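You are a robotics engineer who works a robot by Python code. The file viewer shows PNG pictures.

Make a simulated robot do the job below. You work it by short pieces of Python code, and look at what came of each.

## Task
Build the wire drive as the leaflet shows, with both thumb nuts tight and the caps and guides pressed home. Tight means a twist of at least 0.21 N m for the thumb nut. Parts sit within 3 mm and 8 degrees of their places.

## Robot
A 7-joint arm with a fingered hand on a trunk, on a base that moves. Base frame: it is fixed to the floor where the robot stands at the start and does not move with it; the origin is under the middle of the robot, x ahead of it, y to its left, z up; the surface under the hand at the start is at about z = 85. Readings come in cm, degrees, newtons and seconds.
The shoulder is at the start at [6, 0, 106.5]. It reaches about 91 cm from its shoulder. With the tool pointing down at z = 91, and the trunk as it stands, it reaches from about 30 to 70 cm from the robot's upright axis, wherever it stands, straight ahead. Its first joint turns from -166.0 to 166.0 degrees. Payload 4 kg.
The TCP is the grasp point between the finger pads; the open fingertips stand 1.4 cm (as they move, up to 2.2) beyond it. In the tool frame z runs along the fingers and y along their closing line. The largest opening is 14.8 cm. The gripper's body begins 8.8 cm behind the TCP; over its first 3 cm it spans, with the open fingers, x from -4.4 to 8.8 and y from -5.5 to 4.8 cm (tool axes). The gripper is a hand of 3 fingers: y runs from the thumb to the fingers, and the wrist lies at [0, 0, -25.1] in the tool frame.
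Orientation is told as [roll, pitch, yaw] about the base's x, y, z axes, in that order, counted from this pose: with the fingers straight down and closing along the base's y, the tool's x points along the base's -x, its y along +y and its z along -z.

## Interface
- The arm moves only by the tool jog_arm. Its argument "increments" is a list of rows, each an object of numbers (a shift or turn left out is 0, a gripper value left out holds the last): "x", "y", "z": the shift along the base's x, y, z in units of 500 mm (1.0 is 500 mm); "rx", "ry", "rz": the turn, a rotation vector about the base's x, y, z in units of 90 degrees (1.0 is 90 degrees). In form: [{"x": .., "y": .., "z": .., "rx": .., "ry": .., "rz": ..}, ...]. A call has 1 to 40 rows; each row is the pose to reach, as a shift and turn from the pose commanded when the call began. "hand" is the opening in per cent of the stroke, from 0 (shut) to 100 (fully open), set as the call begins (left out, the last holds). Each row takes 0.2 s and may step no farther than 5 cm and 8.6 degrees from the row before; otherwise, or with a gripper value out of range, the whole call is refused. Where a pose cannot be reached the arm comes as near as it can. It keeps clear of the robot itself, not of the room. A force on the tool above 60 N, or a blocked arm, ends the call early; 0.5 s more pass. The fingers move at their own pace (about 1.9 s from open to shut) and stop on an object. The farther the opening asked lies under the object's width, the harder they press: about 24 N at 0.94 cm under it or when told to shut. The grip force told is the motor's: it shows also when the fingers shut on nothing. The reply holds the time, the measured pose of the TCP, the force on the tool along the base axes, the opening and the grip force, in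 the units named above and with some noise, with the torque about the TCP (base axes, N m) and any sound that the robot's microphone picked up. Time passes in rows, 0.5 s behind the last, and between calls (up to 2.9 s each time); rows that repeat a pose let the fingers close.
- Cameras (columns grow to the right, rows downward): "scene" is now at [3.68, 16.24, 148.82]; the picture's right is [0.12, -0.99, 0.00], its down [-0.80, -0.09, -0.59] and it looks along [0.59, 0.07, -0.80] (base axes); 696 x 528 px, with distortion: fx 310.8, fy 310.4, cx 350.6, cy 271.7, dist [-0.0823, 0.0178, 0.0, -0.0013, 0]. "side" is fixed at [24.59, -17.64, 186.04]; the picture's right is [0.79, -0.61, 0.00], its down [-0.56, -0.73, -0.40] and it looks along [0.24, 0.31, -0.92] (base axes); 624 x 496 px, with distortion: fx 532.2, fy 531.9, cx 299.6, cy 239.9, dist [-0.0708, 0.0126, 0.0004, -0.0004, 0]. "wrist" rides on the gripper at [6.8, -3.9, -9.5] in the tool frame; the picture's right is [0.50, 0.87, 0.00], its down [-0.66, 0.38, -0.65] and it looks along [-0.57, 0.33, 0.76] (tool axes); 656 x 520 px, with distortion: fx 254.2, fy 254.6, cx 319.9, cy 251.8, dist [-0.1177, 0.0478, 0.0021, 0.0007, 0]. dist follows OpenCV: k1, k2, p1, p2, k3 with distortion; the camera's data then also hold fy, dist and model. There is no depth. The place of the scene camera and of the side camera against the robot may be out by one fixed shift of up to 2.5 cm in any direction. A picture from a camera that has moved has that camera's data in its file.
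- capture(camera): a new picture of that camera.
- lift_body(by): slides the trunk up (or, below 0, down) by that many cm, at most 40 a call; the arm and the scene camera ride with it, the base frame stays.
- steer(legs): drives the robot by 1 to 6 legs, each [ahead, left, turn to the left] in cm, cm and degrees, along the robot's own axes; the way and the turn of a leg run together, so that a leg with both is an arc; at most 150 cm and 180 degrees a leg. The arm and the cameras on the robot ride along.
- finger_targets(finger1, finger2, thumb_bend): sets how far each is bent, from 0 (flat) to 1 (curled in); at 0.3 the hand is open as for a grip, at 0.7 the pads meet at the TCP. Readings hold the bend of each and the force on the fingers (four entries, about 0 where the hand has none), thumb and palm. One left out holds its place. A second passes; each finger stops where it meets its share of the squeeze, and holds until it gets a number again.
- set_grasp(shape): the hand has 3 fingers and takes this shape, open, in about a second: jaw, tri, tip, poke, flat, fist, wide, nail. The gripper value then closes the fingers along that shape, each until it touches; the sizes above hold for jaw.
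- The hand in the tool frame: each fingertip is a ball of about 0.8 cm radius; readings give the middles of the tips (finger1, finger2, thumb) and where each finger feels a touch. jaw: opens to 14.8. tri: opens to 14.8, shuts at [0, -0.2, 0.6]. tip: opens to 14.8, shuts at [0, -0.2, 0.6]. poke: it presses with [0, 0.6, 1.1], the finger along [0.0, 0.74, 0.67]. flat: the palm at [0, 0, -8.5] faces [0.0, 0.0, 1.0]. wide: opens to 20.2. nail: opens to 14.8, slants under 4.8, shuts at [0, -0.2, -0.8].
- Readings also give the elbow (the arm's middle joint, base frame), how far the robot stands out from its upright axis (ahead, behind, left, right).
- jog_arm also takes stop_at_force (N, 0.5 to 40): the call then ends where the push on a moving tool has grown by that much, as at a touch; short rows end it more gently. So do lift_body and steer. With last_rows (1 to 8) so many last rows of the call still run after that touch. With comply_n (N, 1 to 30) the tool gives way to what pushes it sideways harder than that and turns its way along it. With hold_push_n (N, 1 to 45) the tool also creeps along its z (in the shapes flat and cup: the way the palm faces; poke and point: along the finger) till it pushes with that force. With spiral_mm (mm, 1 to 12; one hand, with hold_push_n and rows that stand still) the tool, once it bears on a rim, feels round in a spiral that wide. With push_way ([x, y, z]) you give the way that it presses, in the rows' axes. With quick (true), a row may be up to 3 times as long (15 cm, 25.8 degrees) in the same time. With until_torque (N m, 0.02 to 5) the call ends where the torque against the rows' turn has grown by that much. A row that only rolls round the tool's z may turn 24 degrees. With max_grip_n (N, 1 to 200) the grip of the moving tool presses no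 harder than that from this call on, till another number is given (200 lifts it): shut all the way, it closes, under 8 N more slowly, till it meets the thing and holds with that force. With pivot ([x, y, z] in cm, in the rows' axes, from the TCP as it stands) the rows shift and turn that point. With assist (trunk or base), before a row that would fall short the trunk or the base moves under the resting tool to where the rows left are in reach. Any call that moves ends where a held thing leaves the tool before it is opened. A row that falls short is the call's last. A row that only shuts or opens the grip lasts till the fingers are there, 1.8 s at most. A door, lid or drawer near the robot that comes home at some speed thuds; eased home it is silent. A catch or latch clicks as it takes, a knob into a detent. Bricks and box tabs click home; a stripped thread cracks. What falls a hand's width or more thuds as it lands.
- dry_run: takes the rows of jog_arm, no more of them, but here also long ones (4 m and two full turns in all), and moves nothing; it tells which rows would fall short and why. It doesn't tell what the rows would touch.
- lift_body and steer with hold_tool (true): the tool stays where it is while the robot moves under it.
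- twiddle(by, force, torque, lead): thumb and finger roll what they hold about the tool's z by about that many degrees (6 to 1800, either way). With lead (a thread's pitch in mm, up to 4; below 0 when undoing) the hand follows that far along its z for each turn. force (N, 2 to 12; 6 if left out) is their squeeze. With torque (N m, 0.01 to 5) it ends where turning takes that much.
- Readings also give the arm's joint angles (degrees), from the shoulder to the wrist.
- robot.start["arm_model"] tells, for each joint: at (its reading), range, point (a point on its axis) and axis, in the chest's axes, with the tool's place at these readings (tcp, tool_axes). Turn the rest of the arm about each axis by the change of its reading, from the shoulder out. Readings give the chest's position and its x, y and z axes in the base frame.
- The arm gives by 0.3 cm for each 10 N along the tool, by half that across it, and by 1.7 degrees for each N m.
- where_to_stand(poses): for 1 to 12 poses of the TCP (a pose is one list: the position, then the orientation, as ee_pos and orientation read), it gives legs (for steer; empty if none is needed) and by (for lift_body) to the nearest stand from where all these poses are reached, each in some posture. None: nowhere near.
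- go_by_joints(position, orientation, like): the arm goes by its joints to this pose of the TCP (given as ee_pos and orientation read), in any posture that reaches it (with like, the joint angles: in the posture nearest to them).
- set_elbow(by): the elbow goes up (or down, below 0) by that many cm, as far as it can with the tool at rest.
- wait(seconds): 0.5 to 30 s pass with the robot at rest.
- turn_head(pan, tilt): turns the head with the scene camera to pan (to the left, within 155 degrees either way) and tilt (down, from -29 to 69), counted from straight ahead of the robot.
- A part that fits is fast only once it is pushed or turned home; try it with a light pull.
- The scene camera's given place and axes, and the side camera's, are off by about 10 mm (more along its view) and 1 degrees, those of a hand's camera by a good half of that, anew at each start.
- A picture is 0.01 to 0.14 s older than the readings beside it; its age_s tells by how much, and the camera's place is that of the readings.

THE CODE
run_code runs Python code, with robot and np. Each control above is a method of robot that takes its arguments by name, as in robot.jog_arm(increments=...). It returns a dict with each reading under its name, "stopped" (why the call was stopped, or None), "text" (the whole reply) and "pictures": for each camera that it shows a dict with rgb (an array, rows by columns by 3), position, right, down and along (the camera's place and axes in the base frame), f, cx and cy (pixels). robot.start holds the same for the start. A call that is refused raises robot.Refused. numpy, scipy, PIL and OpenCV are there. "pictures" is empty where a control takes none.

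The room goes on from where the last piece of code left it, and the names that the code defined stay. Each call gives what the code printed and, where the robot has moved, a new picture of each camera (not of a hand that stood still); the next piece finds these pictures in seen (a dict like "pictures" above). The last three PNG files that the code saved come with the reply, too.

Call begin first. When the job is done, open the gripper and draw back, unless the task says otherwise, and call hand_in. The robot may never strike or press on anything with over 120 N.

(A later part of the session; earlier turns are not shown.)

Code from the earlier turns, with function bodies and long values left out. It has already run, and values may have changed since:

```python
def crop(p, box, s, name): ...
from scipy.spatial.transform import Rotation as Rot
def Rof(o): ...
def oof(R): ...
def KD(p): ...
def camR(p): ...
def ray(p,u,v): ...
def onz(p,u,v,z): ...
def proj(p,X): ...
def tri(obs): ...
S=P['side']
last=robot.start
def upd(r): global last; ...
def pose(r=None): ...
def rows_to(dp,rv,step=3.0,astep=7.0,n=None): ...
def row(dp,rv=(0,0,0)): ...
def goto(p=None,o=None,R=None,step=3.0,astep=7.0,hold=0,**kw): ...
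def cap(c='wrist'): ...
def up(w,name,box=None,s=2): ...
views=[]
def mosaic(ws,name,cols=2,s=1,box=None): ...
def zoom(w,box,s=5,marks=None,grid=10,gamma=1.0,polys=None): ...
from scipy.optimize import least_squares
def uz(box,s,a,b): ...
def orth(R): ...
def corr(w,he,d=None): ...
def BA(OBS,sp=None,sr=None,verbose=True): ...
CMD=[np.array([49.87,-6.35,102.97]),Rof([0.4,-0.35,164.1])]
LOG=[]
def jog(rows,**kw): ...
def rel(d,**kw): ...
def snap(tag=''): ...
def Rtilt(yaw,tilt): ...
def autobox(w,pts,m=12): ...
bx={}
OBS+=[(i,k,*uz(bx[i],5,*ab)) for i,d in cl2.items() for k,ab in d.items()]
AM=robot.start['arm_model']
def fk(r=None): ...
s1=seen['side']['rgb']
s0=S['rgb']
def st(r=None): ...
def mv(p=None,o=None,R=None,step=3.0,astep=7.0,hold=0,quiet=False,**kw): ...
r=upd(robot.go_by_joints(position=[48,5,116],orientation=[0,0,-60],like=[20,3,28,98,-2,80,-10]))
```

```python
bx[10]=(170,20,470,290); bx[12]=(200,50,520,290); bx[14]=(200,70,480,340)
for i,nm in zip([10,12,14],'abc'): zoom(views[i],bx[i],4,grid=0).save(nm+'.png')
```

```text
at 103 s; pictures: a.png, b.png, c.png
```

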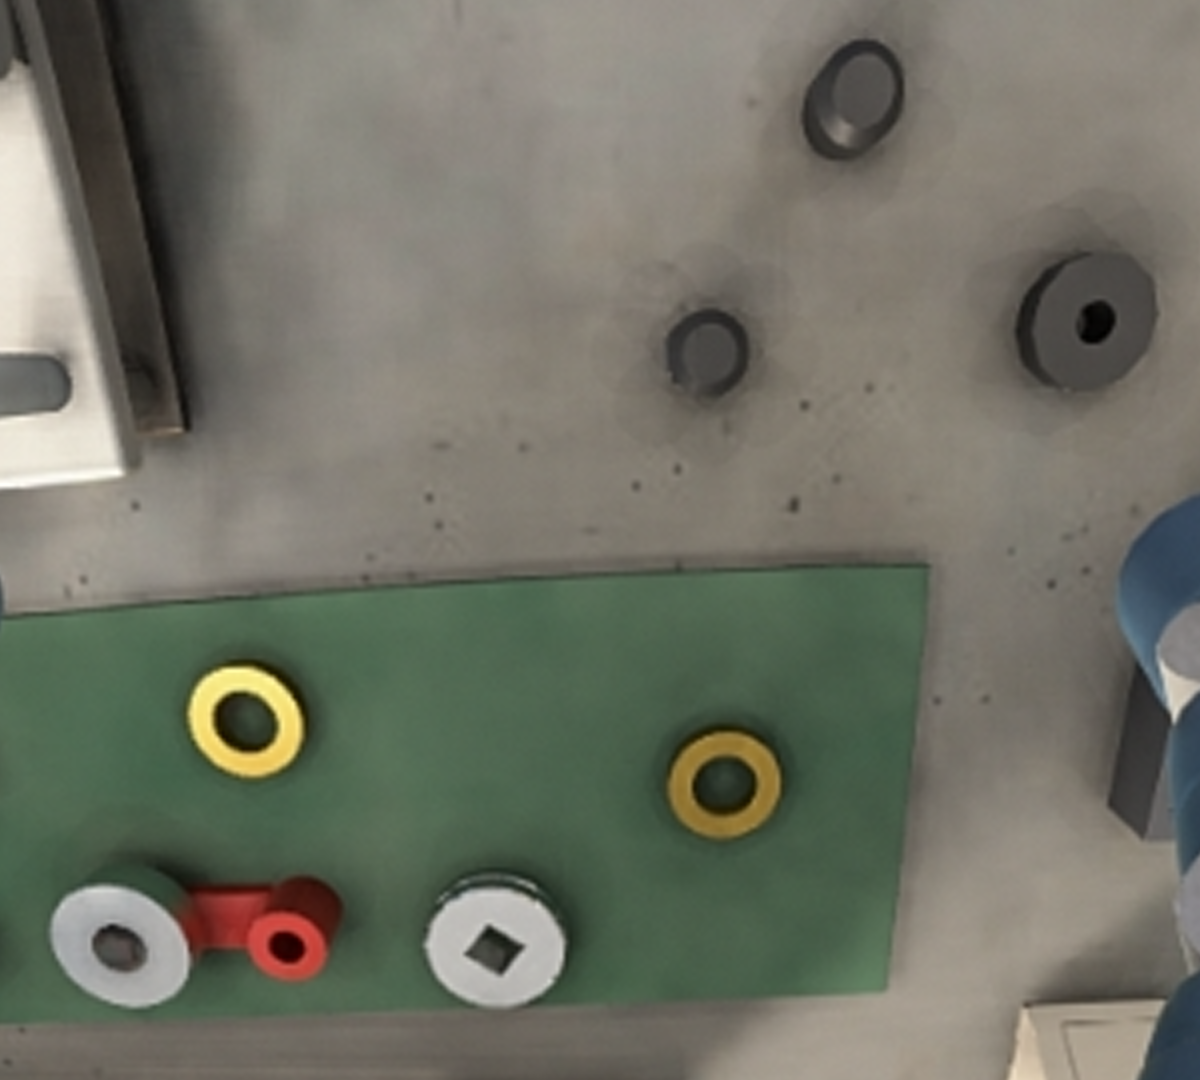

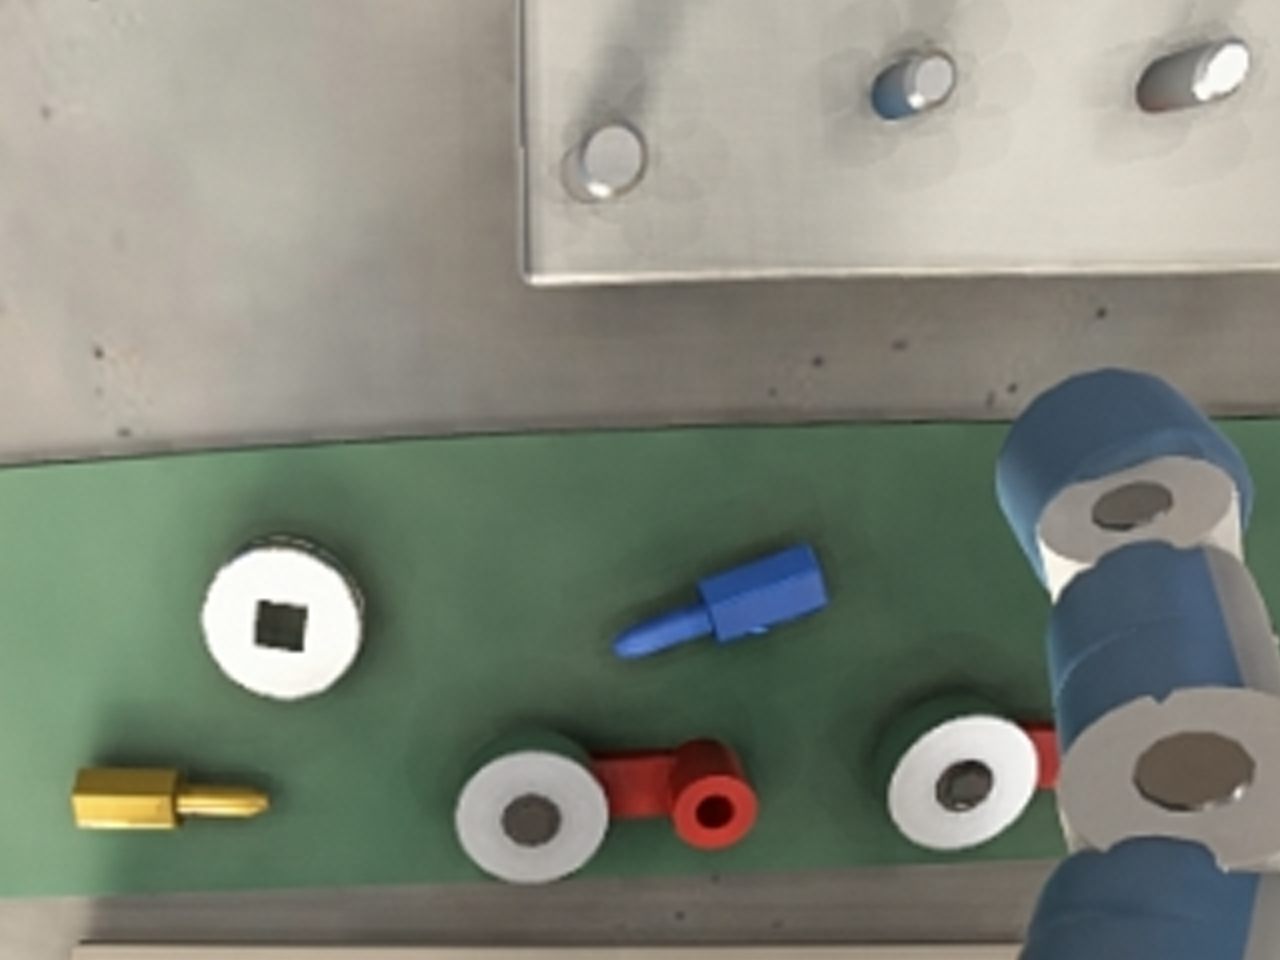

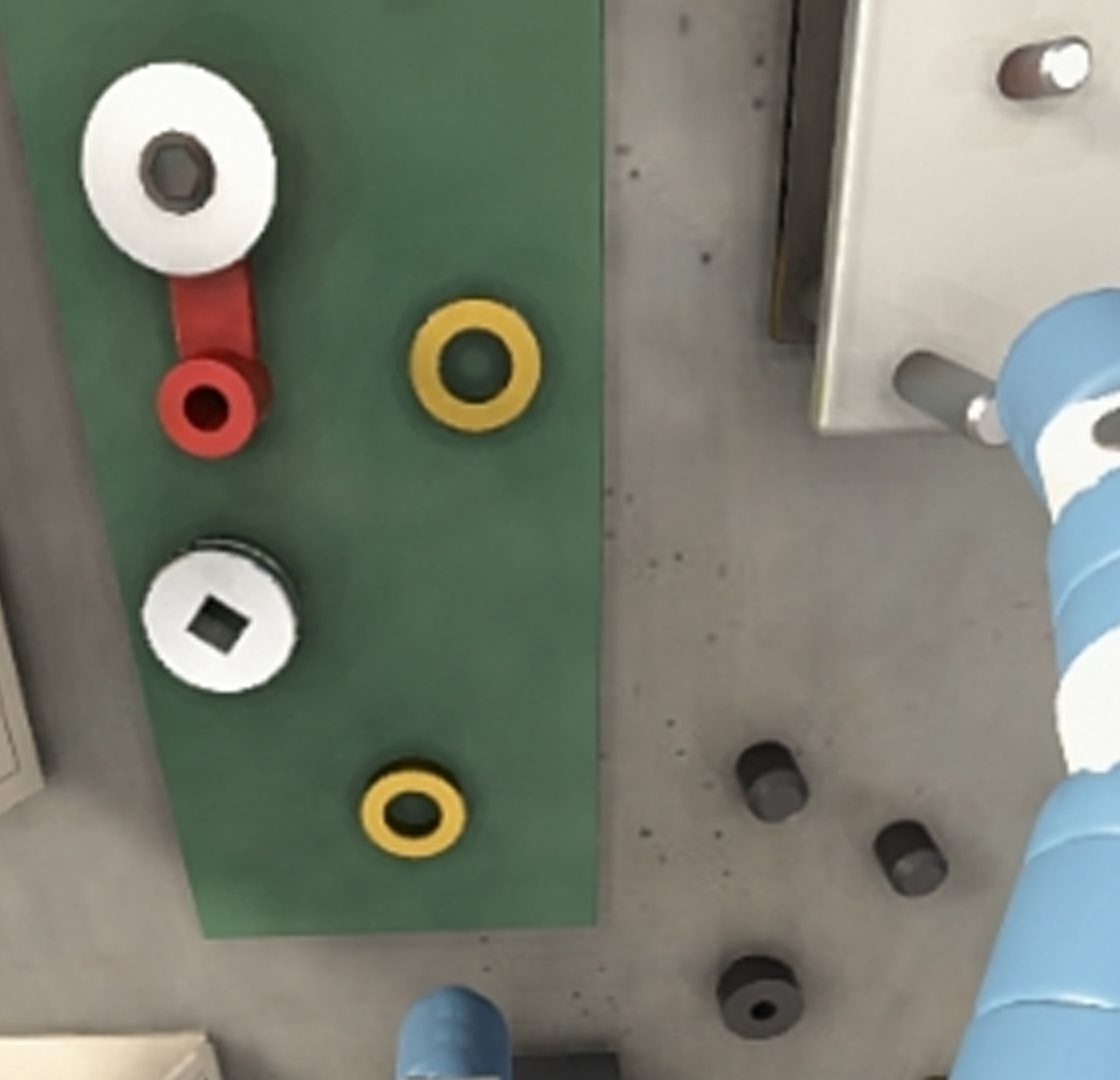

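```python
bx[11]=(110,60,520,290); bx[13]=(140,20,430,320); bx[15]=(150,60,470,310)
for i,nm in zip([11,13,15],'def'): zoom(views[i],bx[i],4 if i!=11 else 3,grid=0).save(nm+'.png')
```

```text
at 103 s; pictures: d.png, e.png, f.png
```

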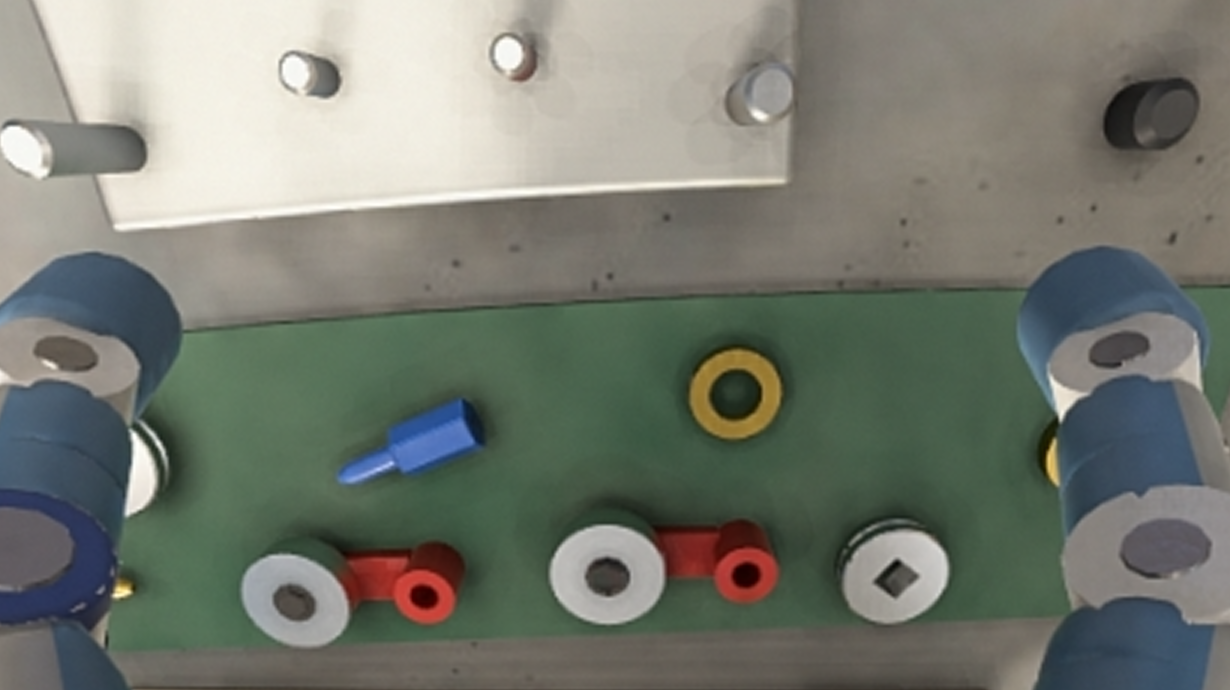

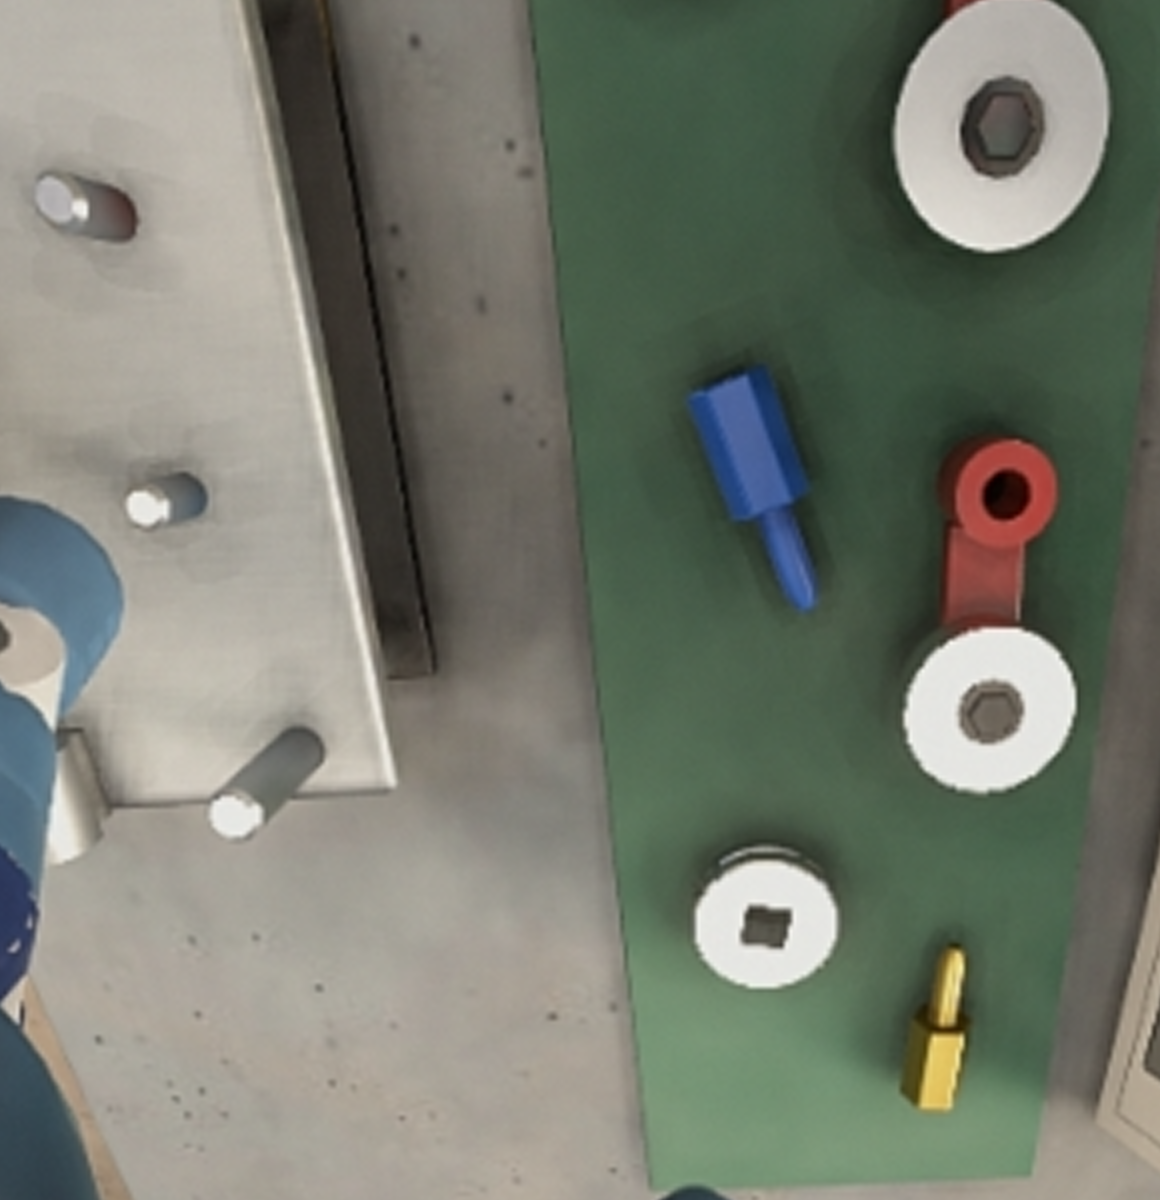

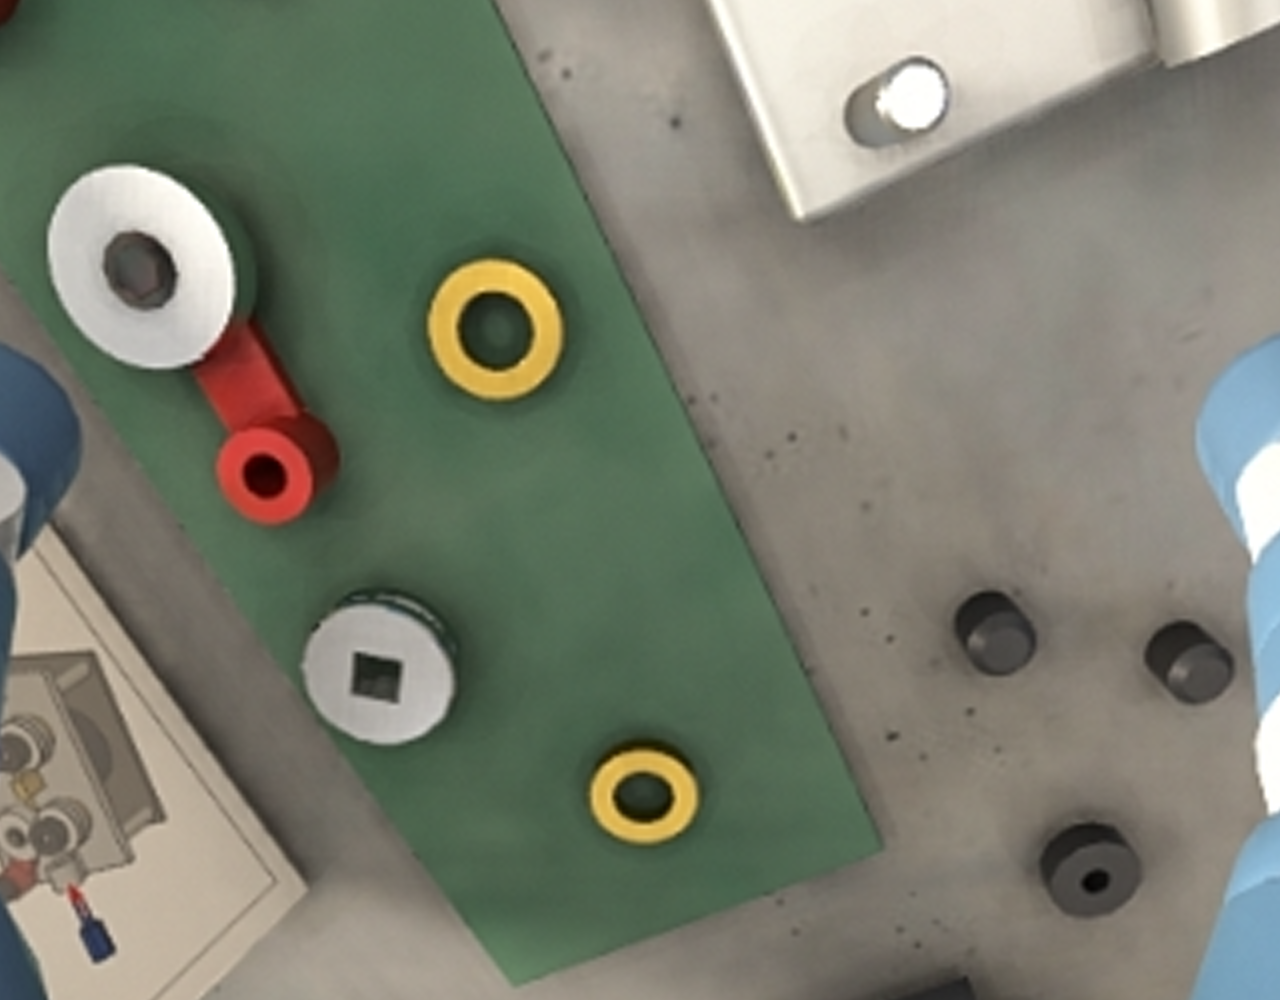

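```python
cl3={10:dict(ring2=(246,720),ring1=(724,785),roll1=(495,950),hub1=(287,946),bolt1=(118,948),cap1=(708,355),cap2=(863,90),nut1=(1096,322),matFL=(929,565),matBL=(887,990),sp1=(794,505),sp2=(804,405),sp3=(135,506),cBL=(127,474)),
12:dict(roll2=(281,626),hub2=(715,812),bolt2=(531,820),bolt1=(964,785),postR=(613,158),pinR=(932,76),pinL=(1223,68),cBR=(527,284),sp4=(818,361),sp5=(1101,313),btip=(614,649),gtip=(270,802)),
14:dict(bolt1=(177,173),hub1=(206,408),ring2=(475,366),roll1=(218,624),ring1=(413,814),cap1=(777,796),cap2=(917,871),nut1=(762,1010),matFL=(596,926),matBL=(204,939),sp1=(646,833),sp2=(719,834),sp3=(706,258),pinL=(1067,63),cBL=(817,435)),
11:dict(postR=(22,148),pinR=(296,72),pinL=(510,53),postL=(772,92),cBR=(115,230),cBL=(789,183),ring2=(736,394),hub2=(424,597),bolt2=(294,602),bolt1=(607,577),hub1=(746,575),roll1=(896,577),cap1=(1173,113),sp1=(1173,238),sp2=(1199,159),sp3=(666,217),sp5=(456,263),btip=(339,478)),
13:dict(bolt1=(1003,127),hub2=(1006,492),bolt2=(991,712),roll2=(766,927),pinL=(58,199),pinR=(146,508),postR=(234,817),cBR=(397,787),sp4=(508,398),sp5=(394,230),btip=(809,611),gtip=(955,945)),
15:dict(bolt1=(138,271),hub1=(264,476),ring2=(495,330),roll1=(377,677),ring1=(644,797),cap1=(1003,648),cap2=(1203,677),nut1=(1095,880),matFL=(884,848),matBL=(517,987),sp1=(893,736),sp2=(971,711),sp3=(676,122),postL=(914,96),cBL=(802,220))}
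OBS+=[(i,k,*uz(bx[i],4 if i!=11 else 3,*ab)) for i,d in cl3.items() for k,ab in d.items()]
def fkrel(r):
    q=np.array(r['joint angles']); R=np.eye(3);t=np.zeros(3)
    for j in range(7):
        a=np.array(AM['axis'][j]);a/=np.linalg.norm(a);p=np.array(AM['point'][j])
        Rj=Rot.from_rotvec(a*(q[j]-AM['at'][j]),degrees=True).as_matrix()
        t=t+R@(p-Rj@p); R=R@Rj
    Cx=orth(np.array(r['chest axes']).T)
    return Cx@(R@np.array(AM['tcp'])+t), Cx@R@orth(np.array(AM['tool_axes']).T)
for c,Rr,r in LOG: print(np.array(r['ee_pos'])-fkrel(r)[0], r['chest position'], r['trunk travel left (down, up)'])
CAM_T=np.array([6.79,-3.88,-9.53]); CAM_R=Rot.from_euler('xyz',[-40.83,-0.03,60.0],degrees=True).as_matrix()
for i,w in enumerate(views):
    p,R=fkrel(w['r']); w['raw']=(np.array(w['position']),camR(w))
    z=106.47 if i<12 else np.mean([w['r']['chest position'][2],w['ee'][2]-p[2],(w['position']-p-R@CAM_T)[2]])
    w['tp']=p+np.array([8.05,-0.03,z]); w['tR']=R
    w['position']=w['tp']+R@CAM_T; w['right'],w['down'],w['along']=(R@CAM_R).T
he,X,D=BA(OBS,0.04,0.06)
for k,v in X.items(): print(k,v)
```

```text
[  8.    -0.02 106.46] [8.09, 0.05, 106.43] [-50.0, 9.0]
[  8.04  -0.12 106.51] [8.07, 0.04, 106.43] [-50.0, 9.0]
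[  7.99  -0.02 106.38] [8.08, 0.04, 106.41] [-50.0, 9.0]
[  7.89  -0.07 106.36] [8.08, 0.05, 106.41] [-50.0, 9.0]
[  8.12   0.08 106.53] [8.12, -0.09, 106.55] [-50.0, 9.0]
[  8.03   0.03 106.54] [8.11, -0.08, 106.52] [-50.0, 9.0]
[  8.02  -0.06 106.49] [8.11, -0.08, 106.52] [-50.0, 9.0]
[  8.03   0.06 106.36] [8.05, -0.04, 106.34] [-50.0, 9.0]
[  8.1    0.04 106.53] [8.07, -0.06, 106.36] [-50.0, 9.0]
[  8.04  -0.04 106.51] [8.05, -0.07, 106.29] [-50.0, 9.0]
[  8.1   -0.01 105.61] [8.13, -0.1, 105.76] [-50.0, 9.0]
[  8.03  -0.06 105.57] [8.13, -0.1, 105.78] [-49.1, 9.9]
[  7.97   0.01 105.73] [8.01, -0.05, 105.73] [-49.1, 9.9]
[  7.99   0.09 105.58] [8.04, -0.1, 105.65] [-49.1, 9.9]
rms px 1.2156186256781873 he [ 0.43  0.06 -0.78  0.26  0.09  0.07] sd [0.02 0.04 0.06 0.06 0.06 0.07]
[[-0.01 -0.01  0.01 -0.03 -0.    0.05]
 [ 0.01  0.03 -0.02  0.06 -0.01 -0.03]
 [-0.02  0.01 -0.01 -0.    0.03  0.05]
 [ 0.02  0.02  0.03  0.02  0.01  0.  ]
 [ 0.03 -0.02  0.03 -0.02 -0.05 -0.01]
 [-0.    0.01  0.01  0.01 -0.01 -0.01]
 [-0.02 -0.    0.01 -0.    0.04 -0.02]
 [ 0.01 -0.   -0.    0.01  0.02  0.03]
 [-0.01  0.01 -0.01 -0.    0.02 -0.01]
 [-0.01 -0.02  0.11 -0.01 -0.09  0.01]
 [-0.   -0.03  0.02 -0.04  0.01 -0.02]
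 [ 0.02  0.02 -0.04  0.01 -0.05 -0.01]
 [ 0.05  0.01 -0.01  0.03 -0.04 -0.03]
 [-0.06  0.   -0.05  0.03  0.02  0.01]
 [-0.01 -0.02  0.01 -0.01  0.02 -0.01]
 [-0.   -0.01 -0.1  -0.03  0.03  0.01]]
bolt1 [65.07  1.42 87.62]
bolt2 [68.92 -9.46 87.56]
btip [64.27 -8.51 86.24]
cBL [51.63  2.68 91.08]
cBR [ 56.37 -13.06  91.07]
cFL [40.23 -0.74 91.19]
cFR [ 44.96 -16.51  91.14]
cap1 [47.01 13.31 86.86]
cap2 [41.52 14.98 86.45]
gtip [ 70.87 -16.38  86.23]
hRi [ 49.18 -13.36  92.7 ]
hub1 [63.85  6.12 87.55]
hub2 [67.5  -4.77 87.55]
matBL [62.43 24.   85.27]
matFL [50.13 20.2  85.32]
nut1 [44.09 21.39 86.54]
pinL [50.72 -3.88 92.75]
pinR [51.98 -8.1  92.74]
postL [50.28  1.22 94.55]
postR [ 54.43 -12.58  94.58]
ring1 [56.86 16.78 86.14]
ring2 [58.14  4.08 86.11]
roll1 [63.05 11.81 86.69]
roll2 [ 65.46 -16.78  86.81]
shL [44.39 -4.42 94.89]
shR [ 46.4  -11.14  94.86]
sp1 [49.68 16.47 85.09]
sp2 [47.44 15.98 85.07]
sp3 [53.5   0.5  85.11]
sp4 [56.43 -5.7  85.11]
sp5 [54.86 -3.35 92.41]
at 103 s; pictures: none, as the robot has not moved
```

```python
OBS=[o for o in OBS if o[1]!='sp5']
he,X,D=BA(OBS,0.04,0.06,verbose=False); print(he)
vi=sorted({o[0] for o in OBS})
VC={i:corr(views[i],he,D[j]) for j,i in enumerate(vi)}
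e=np.array([proj(VC[i],X[k])-(u,v) for i,k,u,v in OBS]); print('rms',np.sqrt((e**2).mean()))
for o,ee in zip(OBS,e):
    if np.abs(ee).max()>0.8: print(o[:2],ee)
CAM_T2=CAM_T+CAM_R@he[:3]; CAM_R2=CAM_R@Rot.from_rotvec(he[3:],degrees=True).as_matrix(); print(CAM_T2)
from scipy.ndimage import map_coordinates, gaussian_filter1d
def circ(c,r,n=72,R=np.eye(3),a0=0,a1=360):
    a=np.radians(np.linspace(a0,a1,n)); return np.array(c)+(np.c_[np.cos(a),np.sin(a),0*a]*r)@R.T
def edgepts(w,P3,Pout,rng=2.5,thr=6):
    # strongest colour edge along the normal of projected curve
    uv=proj(w,P3); nn=proj(w,Pout)-uv; t=np.gradient(uv,axis=0); n2=np.c_[t[:,1],-t[:,0]]; n2/=np.linalg.norm(n2,axis=1)[:,None]+1e-9
    n2*=np.sign((n2*nn).sum(1))[:,None]
    s=np.arange(-rng-1,rng+1.01,0.1); G=uv[:,None,:]+s[None,:,None]*n2[:,None,:]
    im=w['rgb'].astype(float)
    prof=np.stack([map_coordinates(im[...,k],[G[...,1],G[...,0]],order=1,mode='nearest') for k in range(3)],-1)
    g=np.linalg.norm(gaussian_filter1d(prof,5,axis=1,order=1),axis=-1)*10
    g[:,:10]=0; g[:,-10:]=0
    j=g.argmax(1); ok=(g.max(1)>thr)&(j>10)&(j<len(s)-11)
    return uv+s[j][:,None]*n2, n2, ok, g.max(1)
def fitcirc(ws,c,r,fixz=False,fixr=False,its=3,rng=2.5,arc=None):
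    c=np.array(c,float)
    for it in range(its):
        E=[]
        for w in ws:
            a0,a1=(0,355) if arc is None else arc(w,c)
            E.append((w,a0,a1,*edgepts(w,circ(c,r,a0=a0,a1=a1),circ(c,r*1.1,a0=a0,a1=a1),rng if it==0 else 1.5)))
        def res(x):
            cc=np.array([x[0],x[1],c[2] if fixz else x[2]]); rr=r if fixr else x[3]
            return np.concatenate([((proj(w,circ(cc,rr,a0=a0,a1=a1))-p)*n).sum(1)[ok] for w,a0,a1,p,n,ok,g in E]+[1e-3*(x-[*c,r])])
        s=least_squares(res,[*c,r],loss='cauchy',f_scale=0.3); x=s.x
        c=np.array([x[0],x[1],c[2] if fixz else x[2]]); r=r if fixr else x[3]
    return c,r,float(np.median(np.abs(s.fun)))
for k,rs_,vs in [('ring1',[1.3,.75],[10,14,15]),('ring2',[1.3,.75],[10,11,14,15,8]),('roll1',[1.7],[10,11,14,15]),('roll2',[1.7],[12,13]),('hub1',[1.0,.45],[10,11,14,15]),('hub2',[1.0,.45],[11,12,13]),('bolt1',[1.7],[10,11,12,14,15]),('bolt2',[1.7],[11,12,13]),('nut1',[1.25,.35],[10,14,15])]:
    for r_ in rs_: print(k,*fitcirc([VC[i] for i in vs],X[k],r_))
for k,v in X.items(): print(k,v,end='; ')
```

```text
[ 0.43  0.05 -0.78  0.23  0.08  0.06]
rms 0.2637218864749014
(12, 'cBR') [ 0.89 -0.24]
(14, 'cap1') [0.38 1.05]
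(14, 'cBL') [ 0.69 -1.26]
(11, 'cap1') [-0.85  0.49]
(15, 'cap2') [-0.07 -0.94]
[  7.42  -3.74 -10.15]
ring1 [56.88 16.78 86.16] 1.5045449418263712 0.09573613914859708
ring1 [56.88 16.78 86.17] 0.8607728708465675 0.09829932374972647
ring2 [58.15  4.07 86.18] 1.5011453344767804 0.10246934421740993
ring2 [58.15  4.07 86.18] 0.8659884895928462 0.10078553977774869
roll1 [63.06 11.81 86.66] 1.9738697681380997 0.11230098641089167
roll2 [ 65.46 -16.79  86.76] 1.9534557261118524 0.10813846525165072
hub1 [63.84  6.12 87.6 ] 1.1000148477630491 0.10017310309882164
hub1 [63.84  6.11 87.6 ] 0.5132480207127433 0.09932994768103381
hub2 [67.51 -4.8  87.57] 1.103565876844495 0.09671934180439393
hub2 [67.52 -4.8  87.54] 0.5153059390607384 0.09712758390611512
bolt1 [65.07  1.42 87.55] 2.005820312381498 0.10982014185499955
bolt2 [68.89 -9.45 87.56] 2.007812679390984 0.09990091895899786
nut1 [44.12 21.32 86.66] 1.3760158258341744 0.10577298580858342
nut1 [44.11 21.33 86.65] 0.4194673841843964 0.09953681778575399
bolt1 [65.07  1.42 87.63]; bolt2 [68.92 -9.46 87.58]; btip [64.27 -8.5  86.25]; cBL [51.63  2.68 91.08]; cBR [ 56.36 -13.06  91.07]; cFL [40.23 -0.74 91.2 ]; cFR [ 44.96 -16.51  91.15]; cap1 [47.01 13.31 86.86]; cap2 [41.53 14.98 86.46]; gtip [ 70.87 -16.37  86.24]; hRi [ 49.18 -13.36  92.7 ]; hub1 [63.86  6.12 87.56]; hub2 [67.5  -4.77 87.56]; matBL [62.43 23.99 85.28]; matFL [50.14 20.19 85.32]; nut1 [44.09 21.39 86.55]; pinL [50.72 -3.88 92.75]; pinR [51.98 -8.1  92.74]; postL [50.28  1.22 94.54]; postR [ 54.43 -12.59  94.58]; ring1 [56.87 16.78 86.15]; ring2 [58.14  4.08 86.12]; roll1 [63.06 11.81 86.69]; roll2 [ 65.46 -16.78  86.82]; shL [44.39 -4.42 94.89]; shR [ 46.39 -11.14  94.85]; sp1 [49.68 16.47 85.1 ]; sp2 [47.44 15.98 85.07]; sp3 [53.5   0.5  85.12]; sp4 [56.43 -5.7  85.09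];
at 103 s; pictures: none, as the robot has not moved
```

```python
def toolcam(w=None):
    q=dict(w or views[0]); q['position']=CAM_T2; q['right'],q['down'],q['along']=CAM_R2.T; return q
TC=toolcam()
def onplane(p,u,v,n,d):
    o,dd=ray(p,u,v); return o+dd*(d-n@o)/(n@dd)
nrm=np.array([0.5,-0.866,0]); rad=np.array([0.866,0.5,0])
for nm,uvs in dict(jaw15=[(372,218),(424,249.5)],nail15=[(385.5,218),(461,245)],open=[(482,177),(494,243)]).items():
    for off in [0.7,0.85]:
        print(nm,off,[ (round(float(onplane(TC,*uv,nrm,off)@rad),2),round(float(onplane(TC,*uv,nrm,off)[2]),2)) for uv in uvs])
# plate frame
ang=np.radians(16.65); ex=np.array([np.cos(ang),np.sin(ang),0]); ey=np.array([-np.sin(ang),np.cos(ang),0]); ez=np.array([0,0,1.])
O=(X['shL']+X['shR'])/2; O[2]=91.12
RP=np.c_[ex,ey,ez]
for k in ['shL','shR','postL','postR','pinL','pinR','hRi','cFL','cFR','cBL','cBR']: print(k,RP.T@(X[k]-O))
print(O)
```

```text
jaw15 0.7 [(3.53, -1.02), (4.88, -3.91)]
jaw15 0.85 [(3.56, -1.24), (4.88, -4.06)]
nail15 0.7 [(4.06, -1.42), (5.93, -4.32)]
nail15 0.85 [(4.07, -1.63), (5.9, -4.46)]
open 0.7 [(7.92, -1.52), (6.72, -4.71)]
open 0.85 [(7.84, -1.73), (6.67, -4.84)]
shL [0.   3.5  3.77]
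shR [-0.   -3.5   3.73]
postL [7.26 7.22 3.42]
postR [ 7.28 -7.19  3.46]
pinL [6.22 2.21 1.63]
pinR [ 6.22 -2.19  1.62]
hRi [ 2.03 -6.44  1.58]
cFL [-2.93  8.22  0.08]
cFR [-2.92 -8.24  0.03]
cBL [ 8.97  8.23 -0.04]
cBR [ 9.   -8.21 -0.05]
[45.39 -7.78 91.12]
at 103 s; pictures: none, as the robot has not moved
```

```python
def PL(u,v,h=0): return O+u*ex+v*ey+h*ez
def sd_cyl(P,c,r,z0,z1):
    d=np.c_[np.linalg.norm(P[:,:2]-np.array(c)[:2],axis=1)-r,np.abs(P[:,2]-(z0+z1)/2)-(z1-z0)/2]
    return np.linalg.norm(np.maximum(d,0),axis=1)+np.minimum(d.max(1),0)
def sd_box(P,c,half,R=np.eye(3)):
    d=np.abs((P-c)@R)-half
    return np.linalg.norm(np.maximum(d,0),axis=1)+np.minimum(d.max(1),0)
def Rz(a): return Rot.from_euler('z',a,degrees=True).as_matrix()
OB={}
def cyl(n,c,r,z0,z1): OB[n]=lambda P,c=np.array(c):sd_cyl(P,c,r,z0,z1)
def box(n,c,half,R=np.eye(3)): OB[n]=lambda P,c=np.array(c):sd_box(P,c,np.array(half),R)
box('plate',PL(3.04,0,-3.02),[5.96,8.22,3.02],RP)
for s,nm in [(1,'L'),(-1,'R')]:
    cyl('sh'+nm,PL(0,3.5*s),0.8,91,94.87); cyl('post'+nm,PL(7.27,7.2*s),0.5,91,94.56); cyl('pin'+nm,PL(6.22,2.2*s),0.36,91,92.75)
    box('boss'+nm,PL(2.03,7.45*s,1.35),[1.1,1.0,1.35],RP)
box('mid',PL(2.03,0,1.05),[.6,.7,1.05],RP); box('tube',PL(2.03,0,1.6),[.25,1.7,.25],RP)
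for k,r_,z1 in [('ring1',1.5,86.17),('ring2',1.5,86.17),('roll1',2,86.72),('roll2',2,86.72),('hub1',1.1,87.56),('hub2',1.1,87.56),('bolt1',2,87.6),('bolt2',2,87.6),('nut1',1.4,86.65),('cap1',.9,86.9),('cap2',.9,86.9)]: cyl(k,X[k],r_,85.1,z1)
box('blue',[62.8,-5.9,86.1],[2.9,.9,.85],Rz(-60)); box('brass',[71.6,-19,86.1],[2.9,.9,.85],Rz(106))
nL=np.array([-0.83,-0.21,0.515]); nL/=np.linalg.norm(nL)
OB['leaflet']=lambda P:np.where(P[:,1]<26,(P-np.array([68.89,18.77,85.1]))@nL,99)
def handpts(p,R,wd,shape='jaw'):
    r=wd/2+0.8; t=np.clip((r-1.8)/6.4,0,1)
    if shape=='jaw': ch=[(r,0.6,.8),(r+1.75-2.05*t**1.3,-1.1-.5*t,.95),(4.9+1.8*t**0.8,-4-.75*t,1.1),(4.0,-9.5,1.3)]
    else: ch=[(r,-.8,.8),(r+2.25,-1.5,.95),(5.9+.5*(r-1.85),-4.4,1.1),(4.0,-9.5,1.3)]
    ch=np.array(ch); s=np.linspace(0,3,31); C=np.c_[[np.interp(s,range(4),ch[:,k]) for k in range(3)]].T
    Pn=[];rad=[]
    for a in np.radians([30,150,270]): Pn.append(np.c_[C[:,0]*np.cos(a),C[:,0]*np.sin(a),C[:,1]]); rad.append(C[:,2])
    Pn.append(np.array([[7.2,-4.1,-10.3],[0,0,-13.5]])); rad.append([2.2,5.3])
    return np.vstack(Pn)@R.T+p, np.concatenate(rad)
def clear(p,R,wd,skip=(),shape='jaw',n=3):
    Pn,rad=handpts(np.array(p,float),R,wd,shape)
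    return sorted([(round(float((f(Pn)-rad).min()),2),k) for k,f in OB.items() if k not in skip])[:n]
for k,wd,z in [('ring2',4.2,86.7),('ring1',4.2,86.7),('roll1',5.2,86.8),('roll2',5.2,86.8)]:
    print(k,[(y,*clear([*X[k][:2],z],Rof([0,0,y]),wd,[k],n=1)[0]) for y in range(-70,50,10)])
for s,nm in [(1,'L'),(-1,'R')]:
    print(nm,[(y,*clear(PL(0,3.5*s,1.45),Rof([0,0,y]),3.6,['plate'],n=1)[0]) for y in range(-43,20,10)])
# closed loop mover
ZS=[105.61,105.57,105.73,105.58]; TT=[last['trunk travel left (down, up)'][0]]
def chest(r):
    return np.array([8.05,-0.03,np.mean(ZS[-25:])+0.01])
_seen=[None]
def upd(r):
    global last
    last=r
    if 'joint angles' in r:
        z=r['ee_pos'][2]-fkrel(r)[0][2]
        if abs(r['trunk travel left (down, up)'][0]-TT[0])>0.05 or abs(z-np.mean(ZS[-25:]))>0.3:
            print('TRUNK moved',r['trunk travel left (down, up)'],z); ZS.clear(); TT[0]=r['trunk travel left (down, up)'][0]; ZS.append(r['chest position'][2]); ZS.append(z)
        elif _seen[0] is None or abs(z-_seen[0])>0.02: ZS.append(z)
        _seen[0]=z
    return r
def fk(r=None):
    r=r or last; p,R=fkrel(r); return p+chest(r),R
def go(p,R,its=2,tol=0.03,**kw):
    p=np.array(p,float)
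    p1,R1=fk(); 
    mv(p+(CMD[0]-p1)*0,R=R,quiet=True,hold=1,**kw)
    for i in range(its):
        p1,R1=fk(); dp=p-p1; dR=R@R1.T; a=np.linalg.norm(Rot.from_matrix(dR).as_rotvec(degrees=True))
        if np.linalg.norm(dp)<tol and a<0.12: break
        mv(CMD[0]+dp,R=dR@CMD[1],quiet=True,hold=1)
    p1,R1=fk(); print('go: at',p1,'err',p1-p,'ori',oof(R1),'F',last['ft_force'],'w',last['grip_width'],'q7',last['joint angles'][6],last['stopped'])
def snap(tag=''):
    r=upd(robot.wait(seconds=0.5))
    w=dict(cap()); w['tag']=tag; w['r']={k:v for k,v in r.items() if k!='pictures'}; w['i']=len(views)
    w['tp'],w['tR']=fk(r)
    w['position']=w['tp']+w['tR']@CAM_T2; w['right'],w['down'],w['along']=(w['tR']@CAM_R2).T
    views.append(w); return w
```

```text
ring2 [(-70, 0.18, 'plate'), (-60, 0.2, 'bolt1'), (-50, 0.08, 'bolt1'), (-40, 0.27, 'bolt1'), (-30, 0.4, 'hub1'), (-20, -0.13, 'hub1'), (-10, -0.33, 'hub1'), (0, -0.11, 'hub1'), (10, 0.44, 'hub1'), (20, 1.14, 'hub1'), (30, 0.71, 'plate'), (40, 0.21, 'plate')]
ring1 [(-70, 0.95, 'roll1'), (-60, 1.04, 'roll1'), (-50, 1.36, 'roll1'), (-40, 1.87, 'roll1'), (-30, 2.52, 'roll1'), (-20, 3.23, 'roll1'), (-10, 3.92, 'roll1'), (0, 3.4, 'roll1'), (10, 2.69, 'roll1'), (20, 2.03, 'roll1'), (30, 1.47, 'roll1'), (40, 1.1, 'roll1')]
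roll1 [(-70, 1.84, 'hub1'), (-60, 2.59, 'hub1'), (-50, 2.84, 'ring2'), (-40, 2.3, 'hub1'), (-30, 1.52, 'hub1'), (-20, 0.72, 'hub1'), (-10, -0.04, 'hub1'), (0, -0.59, 'hub1'), (10, -0.76, 'hub1'), (20, -0.42, 'hub1'), (30, 0.25, 'hub1'), (40, 1.04, 'hub1')]
roll2 [(-70, 0.78, 'bolt2'), (-60, 0.51, 'brass'), (-50, 0.08, 'brass'), (-40, -0.22, 'brass'), (-30, -0.43, 'brass'), (-20, -0.28, 'brass'), (-10, 0.38, 'brass'), (0, 1.09, 'brass'), (10, 1.33, 'bolt2'), (20, 0.76, 'bolt2'), (30, 0.44, 'bolt2'), (40, 0.45, 'bolt2')]
L [(-43, -0.37, 'tube'), (-33, 0.13, 'tube'), (-23, 0.62, 'tube'), (-13, 1.0, 'shL'), (-3, 1.0, 'shL'), (7, 0.66, 'shR'), (17, 0.01, 'bossL')]
R [(-43, 0.07, 'bossR'), (-33, 0.69, 'shL'), (-23, 1.0, 'shR'), (-13, 1.0, 'shR'), (-3, 0.58, 'tube'), (7, 0.09, 'tube'), (17, -0.4, 'tube')]
at 103 s; pictures: none, as the robot has not moved
```

```python
X['ring1']=np.array([56.88,16.78,86.16]); X['ring2']=np.array([58.15,4.07,86.17])
Ry=Rof([0,0,-13.35])
mv([56.88,16.78,98],R=Ry,hand=30)
go([56.88,16.78,88.5],Ry)
w=snap('ring1 hover')
print(fitcirc([w],X['ring1'],1.5,fixz=True,fixr=True), fitcirc([w],X['ring1'],1.5,fixr=True))
def tips(w): return np.array(w['r']['fingertips'])@w['tR'].T+w['tp']
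zoom(w,(200,160,430,340),4,polys=[proj(w,circ(X['ring1'],1.5)),proj(w,circ(X['ring1'],.86))],marks=proj(w,tips(w))).save('a.png')
```

```text
t 105.5 pos [56.73, 16.66, 98.04] ori [-0.2, 0.2, -13.1] F [0.6, 0.1, -0.2] T [0.02, 0.0, 0.02] w 4.73 gf 6.2 q7 -48.9 elb 135.44 stop None []
go: at [56.89 16.83 88.6 ] err [0.01 0.05 0.1 ] ori [  0.26  -0.3  -13.29] F [-0.9, 0.6, -0.1] w 4.37 q7 -46.1 None
(array([56.82, 16.64, 86.16]), 1.5, 3.3383237320327996e-10) (array([56.85, 16.71, 86.14]), 1.5, 0.0)
at 108 s; pictures: scene, wrist, side, a.png
```

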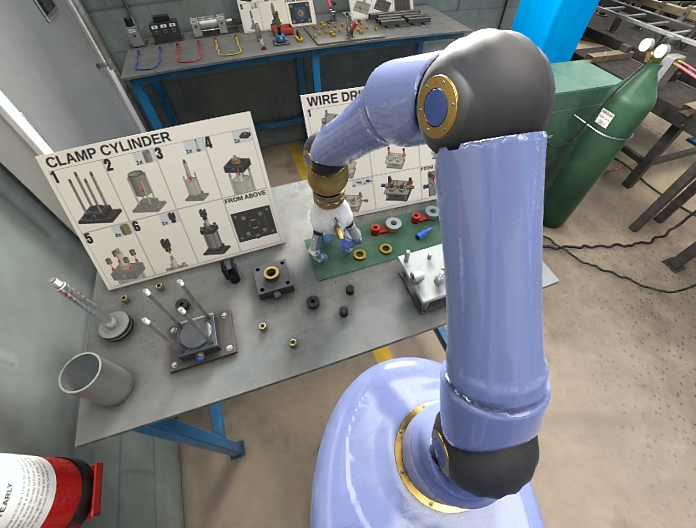

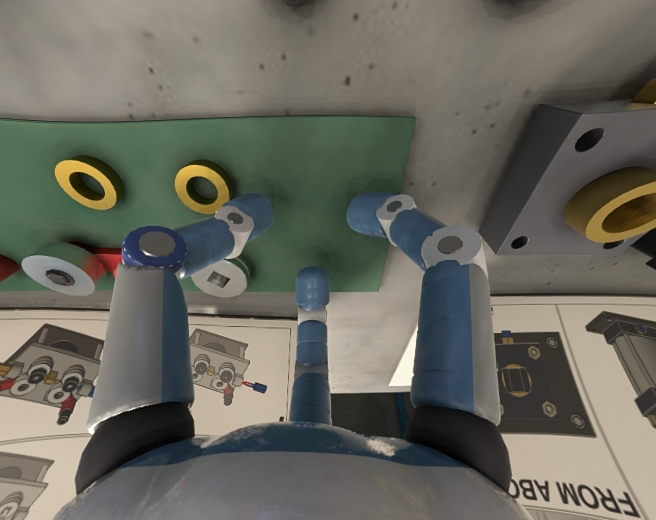

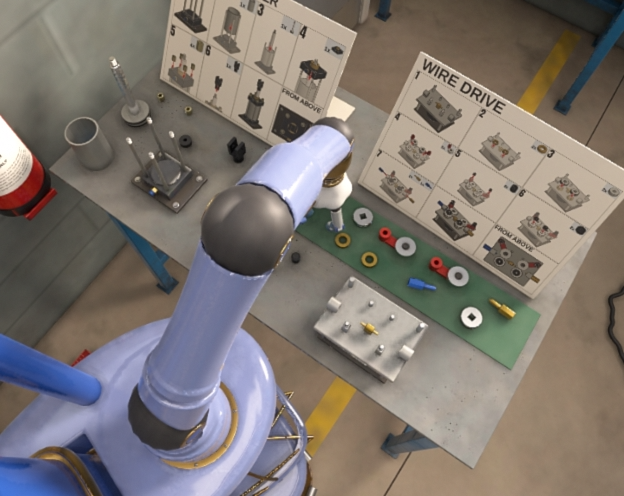

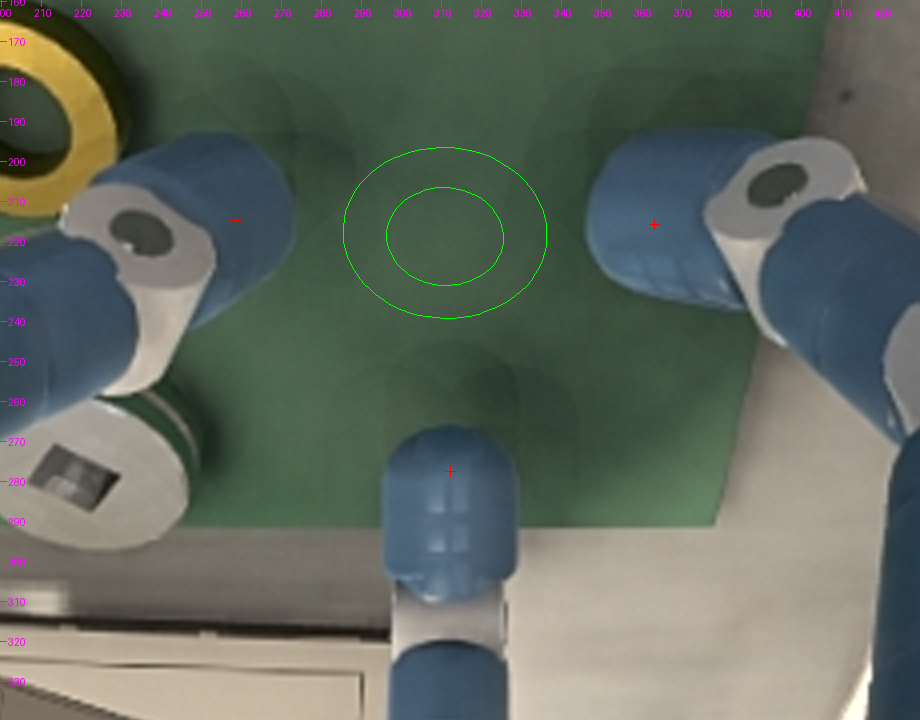

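```python
for c,Rr,r in LOG[-5:]:
    print(c,oof(Rr)); print(r['text'].replace('\n',' | ')); print()
```

```text
[ 48.   5. 116.] [  0.   0. -90.]
time: 101.0 | ee_pos: [47.79, 5.2, 116.22] | orientation: [0.3, 0.1, -90.2] | ft_force: [0.1, 0.9, 0.3] | wrist_torque: [0.0, -0.01, 0.01] | grip_width: 14.68 | grip_force: 0.1 | shape: jaw | bend: [0.3, 0.3, 0.3] | finger forces: [0.0, 0.1, 0.1, 0.0, 0.0, 0.0] | fingertips: [[7.16, 4.05, 0.6], [-7.09, 4.12, 0.55], [0.01, -8.16, 0.56]] | joint angles: [-61.5, -5.6, -48.7, 96.7, -4.1, 86.7, 13.3] | elbow: [16.08, -2.2, 139.38] | joints allow a turn about the tool's z of: [160.0, -230.0] | trunk travel left (down, up): [-49.1, 9.9] | robot x, y, heading: [8.21, 0.12, -0.2] | stands out: [45.0, 32.3, 32.8, 26.1] | chest position: [8.04, -0.1, 105.65] | chest axes: [[1.0, 0.0, 0.0001], [0.0, 1.0, 0.0001], [-0.0001, -0.0001, 1.0]] | head pan, tilt: [-3.1, 54.9]

[56.88 16.78 98.  ] [  0.     0.   -13.35]
time: 105.5 | ee_pos: [56.73, 16.66, 98.04] | orientation: [-0.2, 0.2, -13.1] | ft_force: [0.6, 0.1, -0.2] | wrist_torque: [0.02, 0.0, 0.02] | grip_width: 4.73 | grip_force: 6.2 | shape: jaw | bend: [0.6, 0.6, 0.55] | finger forces: [0.0, 0.1, 0.0, 0.1, 0.0, 0.0] | fingertips: [[2.28, 1.28, 0.55], [-2.3, 1.26, 0.53], [-0.04, -3.18, 0.51]] | joint angles: [-7.2, 22.8, 18.3, 96.9, -8.1, 62.0, -48.9] | elbow: [30.26, 3.13, 135.44] | joints allow a turn about the tool's z of: [270.0, -160.0] | trunk travel left (down, up): [-49.1, 9.9] | robot x, y, heading: [8.21, 0.12, -0.2] | stands out: [55.4, 32.3, 32.9, 26.1] | chest position: [8.03, -0.09, 105.64] | chest axes: [[1.0, 0.0, 0.0002], [0.0, 1.0, -0.0001], [-0.0002, 0.0001, 1.0]] | head pan, tilt: [-3.1, 54.9]

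[56.88 16.78 88.5 ] [  0.     0.   -13.35]
time: 106.8 | ee_pos: [57.06, 16.85, 88.51] | orientation: [-0.3, 0.1, -13.2] | ft_force: [0.4, 0.1, 0.6] | wrist_torque: [0.0, 0.02, 0.0] | grip_width: 4.37 | grip_force: 0.0 | shape: jaw | bend: [0.58, 0.58, 0.59] | finger forces: [0.1, 0.0, 0.0, 0.1, 0.1, 0.1] | fingertips: [[2.61, 1.53, 0.52], [-2.61, 1.52, 0.64], [-0.02, -2.99, 0.67]] | joint angles: [-8.7, 31.0, 16.4, 102.8, -11.5, 48.0, -46.1] | elbow: [33.92, 3.94, 132.85] | joints allow a turn about the tool's z of: [270.0, -160.0] | trunk travel left (down, up): [-49.1, 9.9] | robot x, y, heading: [8.21, 0.12, -0.2] | stands out: [55.8, 32.3, 32.9, 26.1] | chest position: [8.04, -0.09, 105.64] | chest axes: [[1.0, 0.0, 0.0001], [0.0, 1.0, -0.0001], [-0.0001, 0.0001, 1.0]] | head pan, tilt: [-3.1, 54.9]

[56.73 16.83 88.44] [  0.23  -0.04 -13.45]
time: 107.4 | ee_pos: [56.71, 16.74, 88.4] | orientation: [0.2, 0.2, -13.3] | ft_force: [-0.4, 0.0, -0.2] | wrist_torque: [0.03, -0.02, 0.0] | grip_width: 4.37 | grip_force: 0.1 | shape: jaw | bend: [0.58, 0.58, 0.59] | finger forces: [0.0, 0.0, 0.0, 0.0, 0.1, 0.0] | fingertips: [[2.61, 1.53, 0.52], [-2.61, 1.52, 0.64], [-0.02, -2.99, 0.67]] | joint angles: [-8.3, 30.8, 16.6, 103.6, -11.1, 47.3, -46.4] | elbow: [34.11, 3.95, 132.78] | joints allow a turn about the tool's z of: [270.0, -160.0] | trunk travel left (down, up): [-49.1, 9.9] | robot x, y, heading: [8.21, 0.12, -0.2] | stands out: [55.6, 32.3, 32.9, 26.1] | chest position: [8.05, -0.09, 105.64] | chest axes: [[1.0, 0.0, 0.0], [0.0, 1.0, -0.0001], [0.0, 0.0001, 1.0]] | head pan, tilt: [-3.1, 54.9]

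[56.86 16.93 88.57] [  0.07  -0.29 -13.46]
time: 107.9 | ee_pos: [56.83, 16.82, 88.57] | orientation: [0.3, -0.3, -13.2] | ft_force: [-0.9, 0.6, -0.1] | wrist_torque: [0.03, -0.01, -0.02] | grip_width: 4.37 | grip_force: 0.0 | shape: jaw | bend: [0.58, 0.58, 0.59] | finger forces: [0.1, 0.0, 0.0, 0.1, 0.0, 0.0] | fingertips: [[2.61, 1.53, 0.52], [-2.61, 1.52, 0.64], [-0.02, -2.99, 0.67]] | joint angles: [-8.6, 30.5, 16.5, 103.6, -11.3, 47.1, -46.1] | elbow: [33.73, 3.93, 133.0] | joints allow a turn about the tool's z of: [270.0, -160.0] | trunk travel left (down, up): [-49.1, 9.9] | robot x, y, heading: [8.21, 0.12, -0.2] | stands out: [55.7, 32.3, 32.9, 26.1] | chest position: [8.05, -0.09, 105.64] | chest axes: [[1.0, 0.0, 0.0], [0.0, 1.0, -0.0001], [0.0, 0.0001, 1.0]] | head pan, tilt: [-3.1, 54.9]
at 108 s; pictures: none, as the robot has not moved
```

```python
c=onz(w,202.5,187,86.17); print(c)
rel([0,0,9],step=1.5)
w2=snap('recheck')
c,_,e=fitcirc([w2],c,1.5,fixz=True,fixr=True); print(c,e); X['ring1']=c
pl=[proj(w2,circ(X[k],r_)) for k,r_ in [('ring1',1.5),('ring2',1.5),('roll1',2),('roll2',2),('hub1',1.1),('hub2',1.1),('bolt1',2),('bolt2',2),('nut1',1.4),('cap1',.6),('cap2',.6),('postL',.4),('pinL',.3)]]
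zoom(w2,(0,0,656,330),2,polys=pl,grid=0).save('a.png')
cyl('ring1',X['ring1'],1.5,85.1,86.17)
print([(y,*clear([*X['ring1'][:2],86.7],Rof([0,0,y]),4.2,['ring1'],n=1)[0]) for y in range(-70,50,10)])
```

```text
[56.48 10.5  86.17]
t 110.0 pos [56.97, 16.99, 97.56] ori [0.4, -0.4, -13.3] F [0.2, -1.0, 0.4] T [-0.01, 0.0, 0.03] w 4.37 gf 0.0 q7 -48.7 elb 135.2 stop None []
[56.74 10.44 86.17] 0.10574984249174106
[(-70, 1.89, 'hub1'), (-60, 1.6, 'roll1'), (-50, 0.96, 'roll1'), (-40, 0.42, 'roll1'), (-30, 0.05, 'roll1'), (-20, -0.1, 'roll1'), (-10, -0.05, 'roll1'), (0, 0.22, 'roll1'), (10, 0.67, 'ring2'), (20, 0.72, 'ring2'), (30, 0.98, 'ring2'), (40, 1.42, 'ring2')]
at 110 s; pictures: scene, wrist, side, a.png
```

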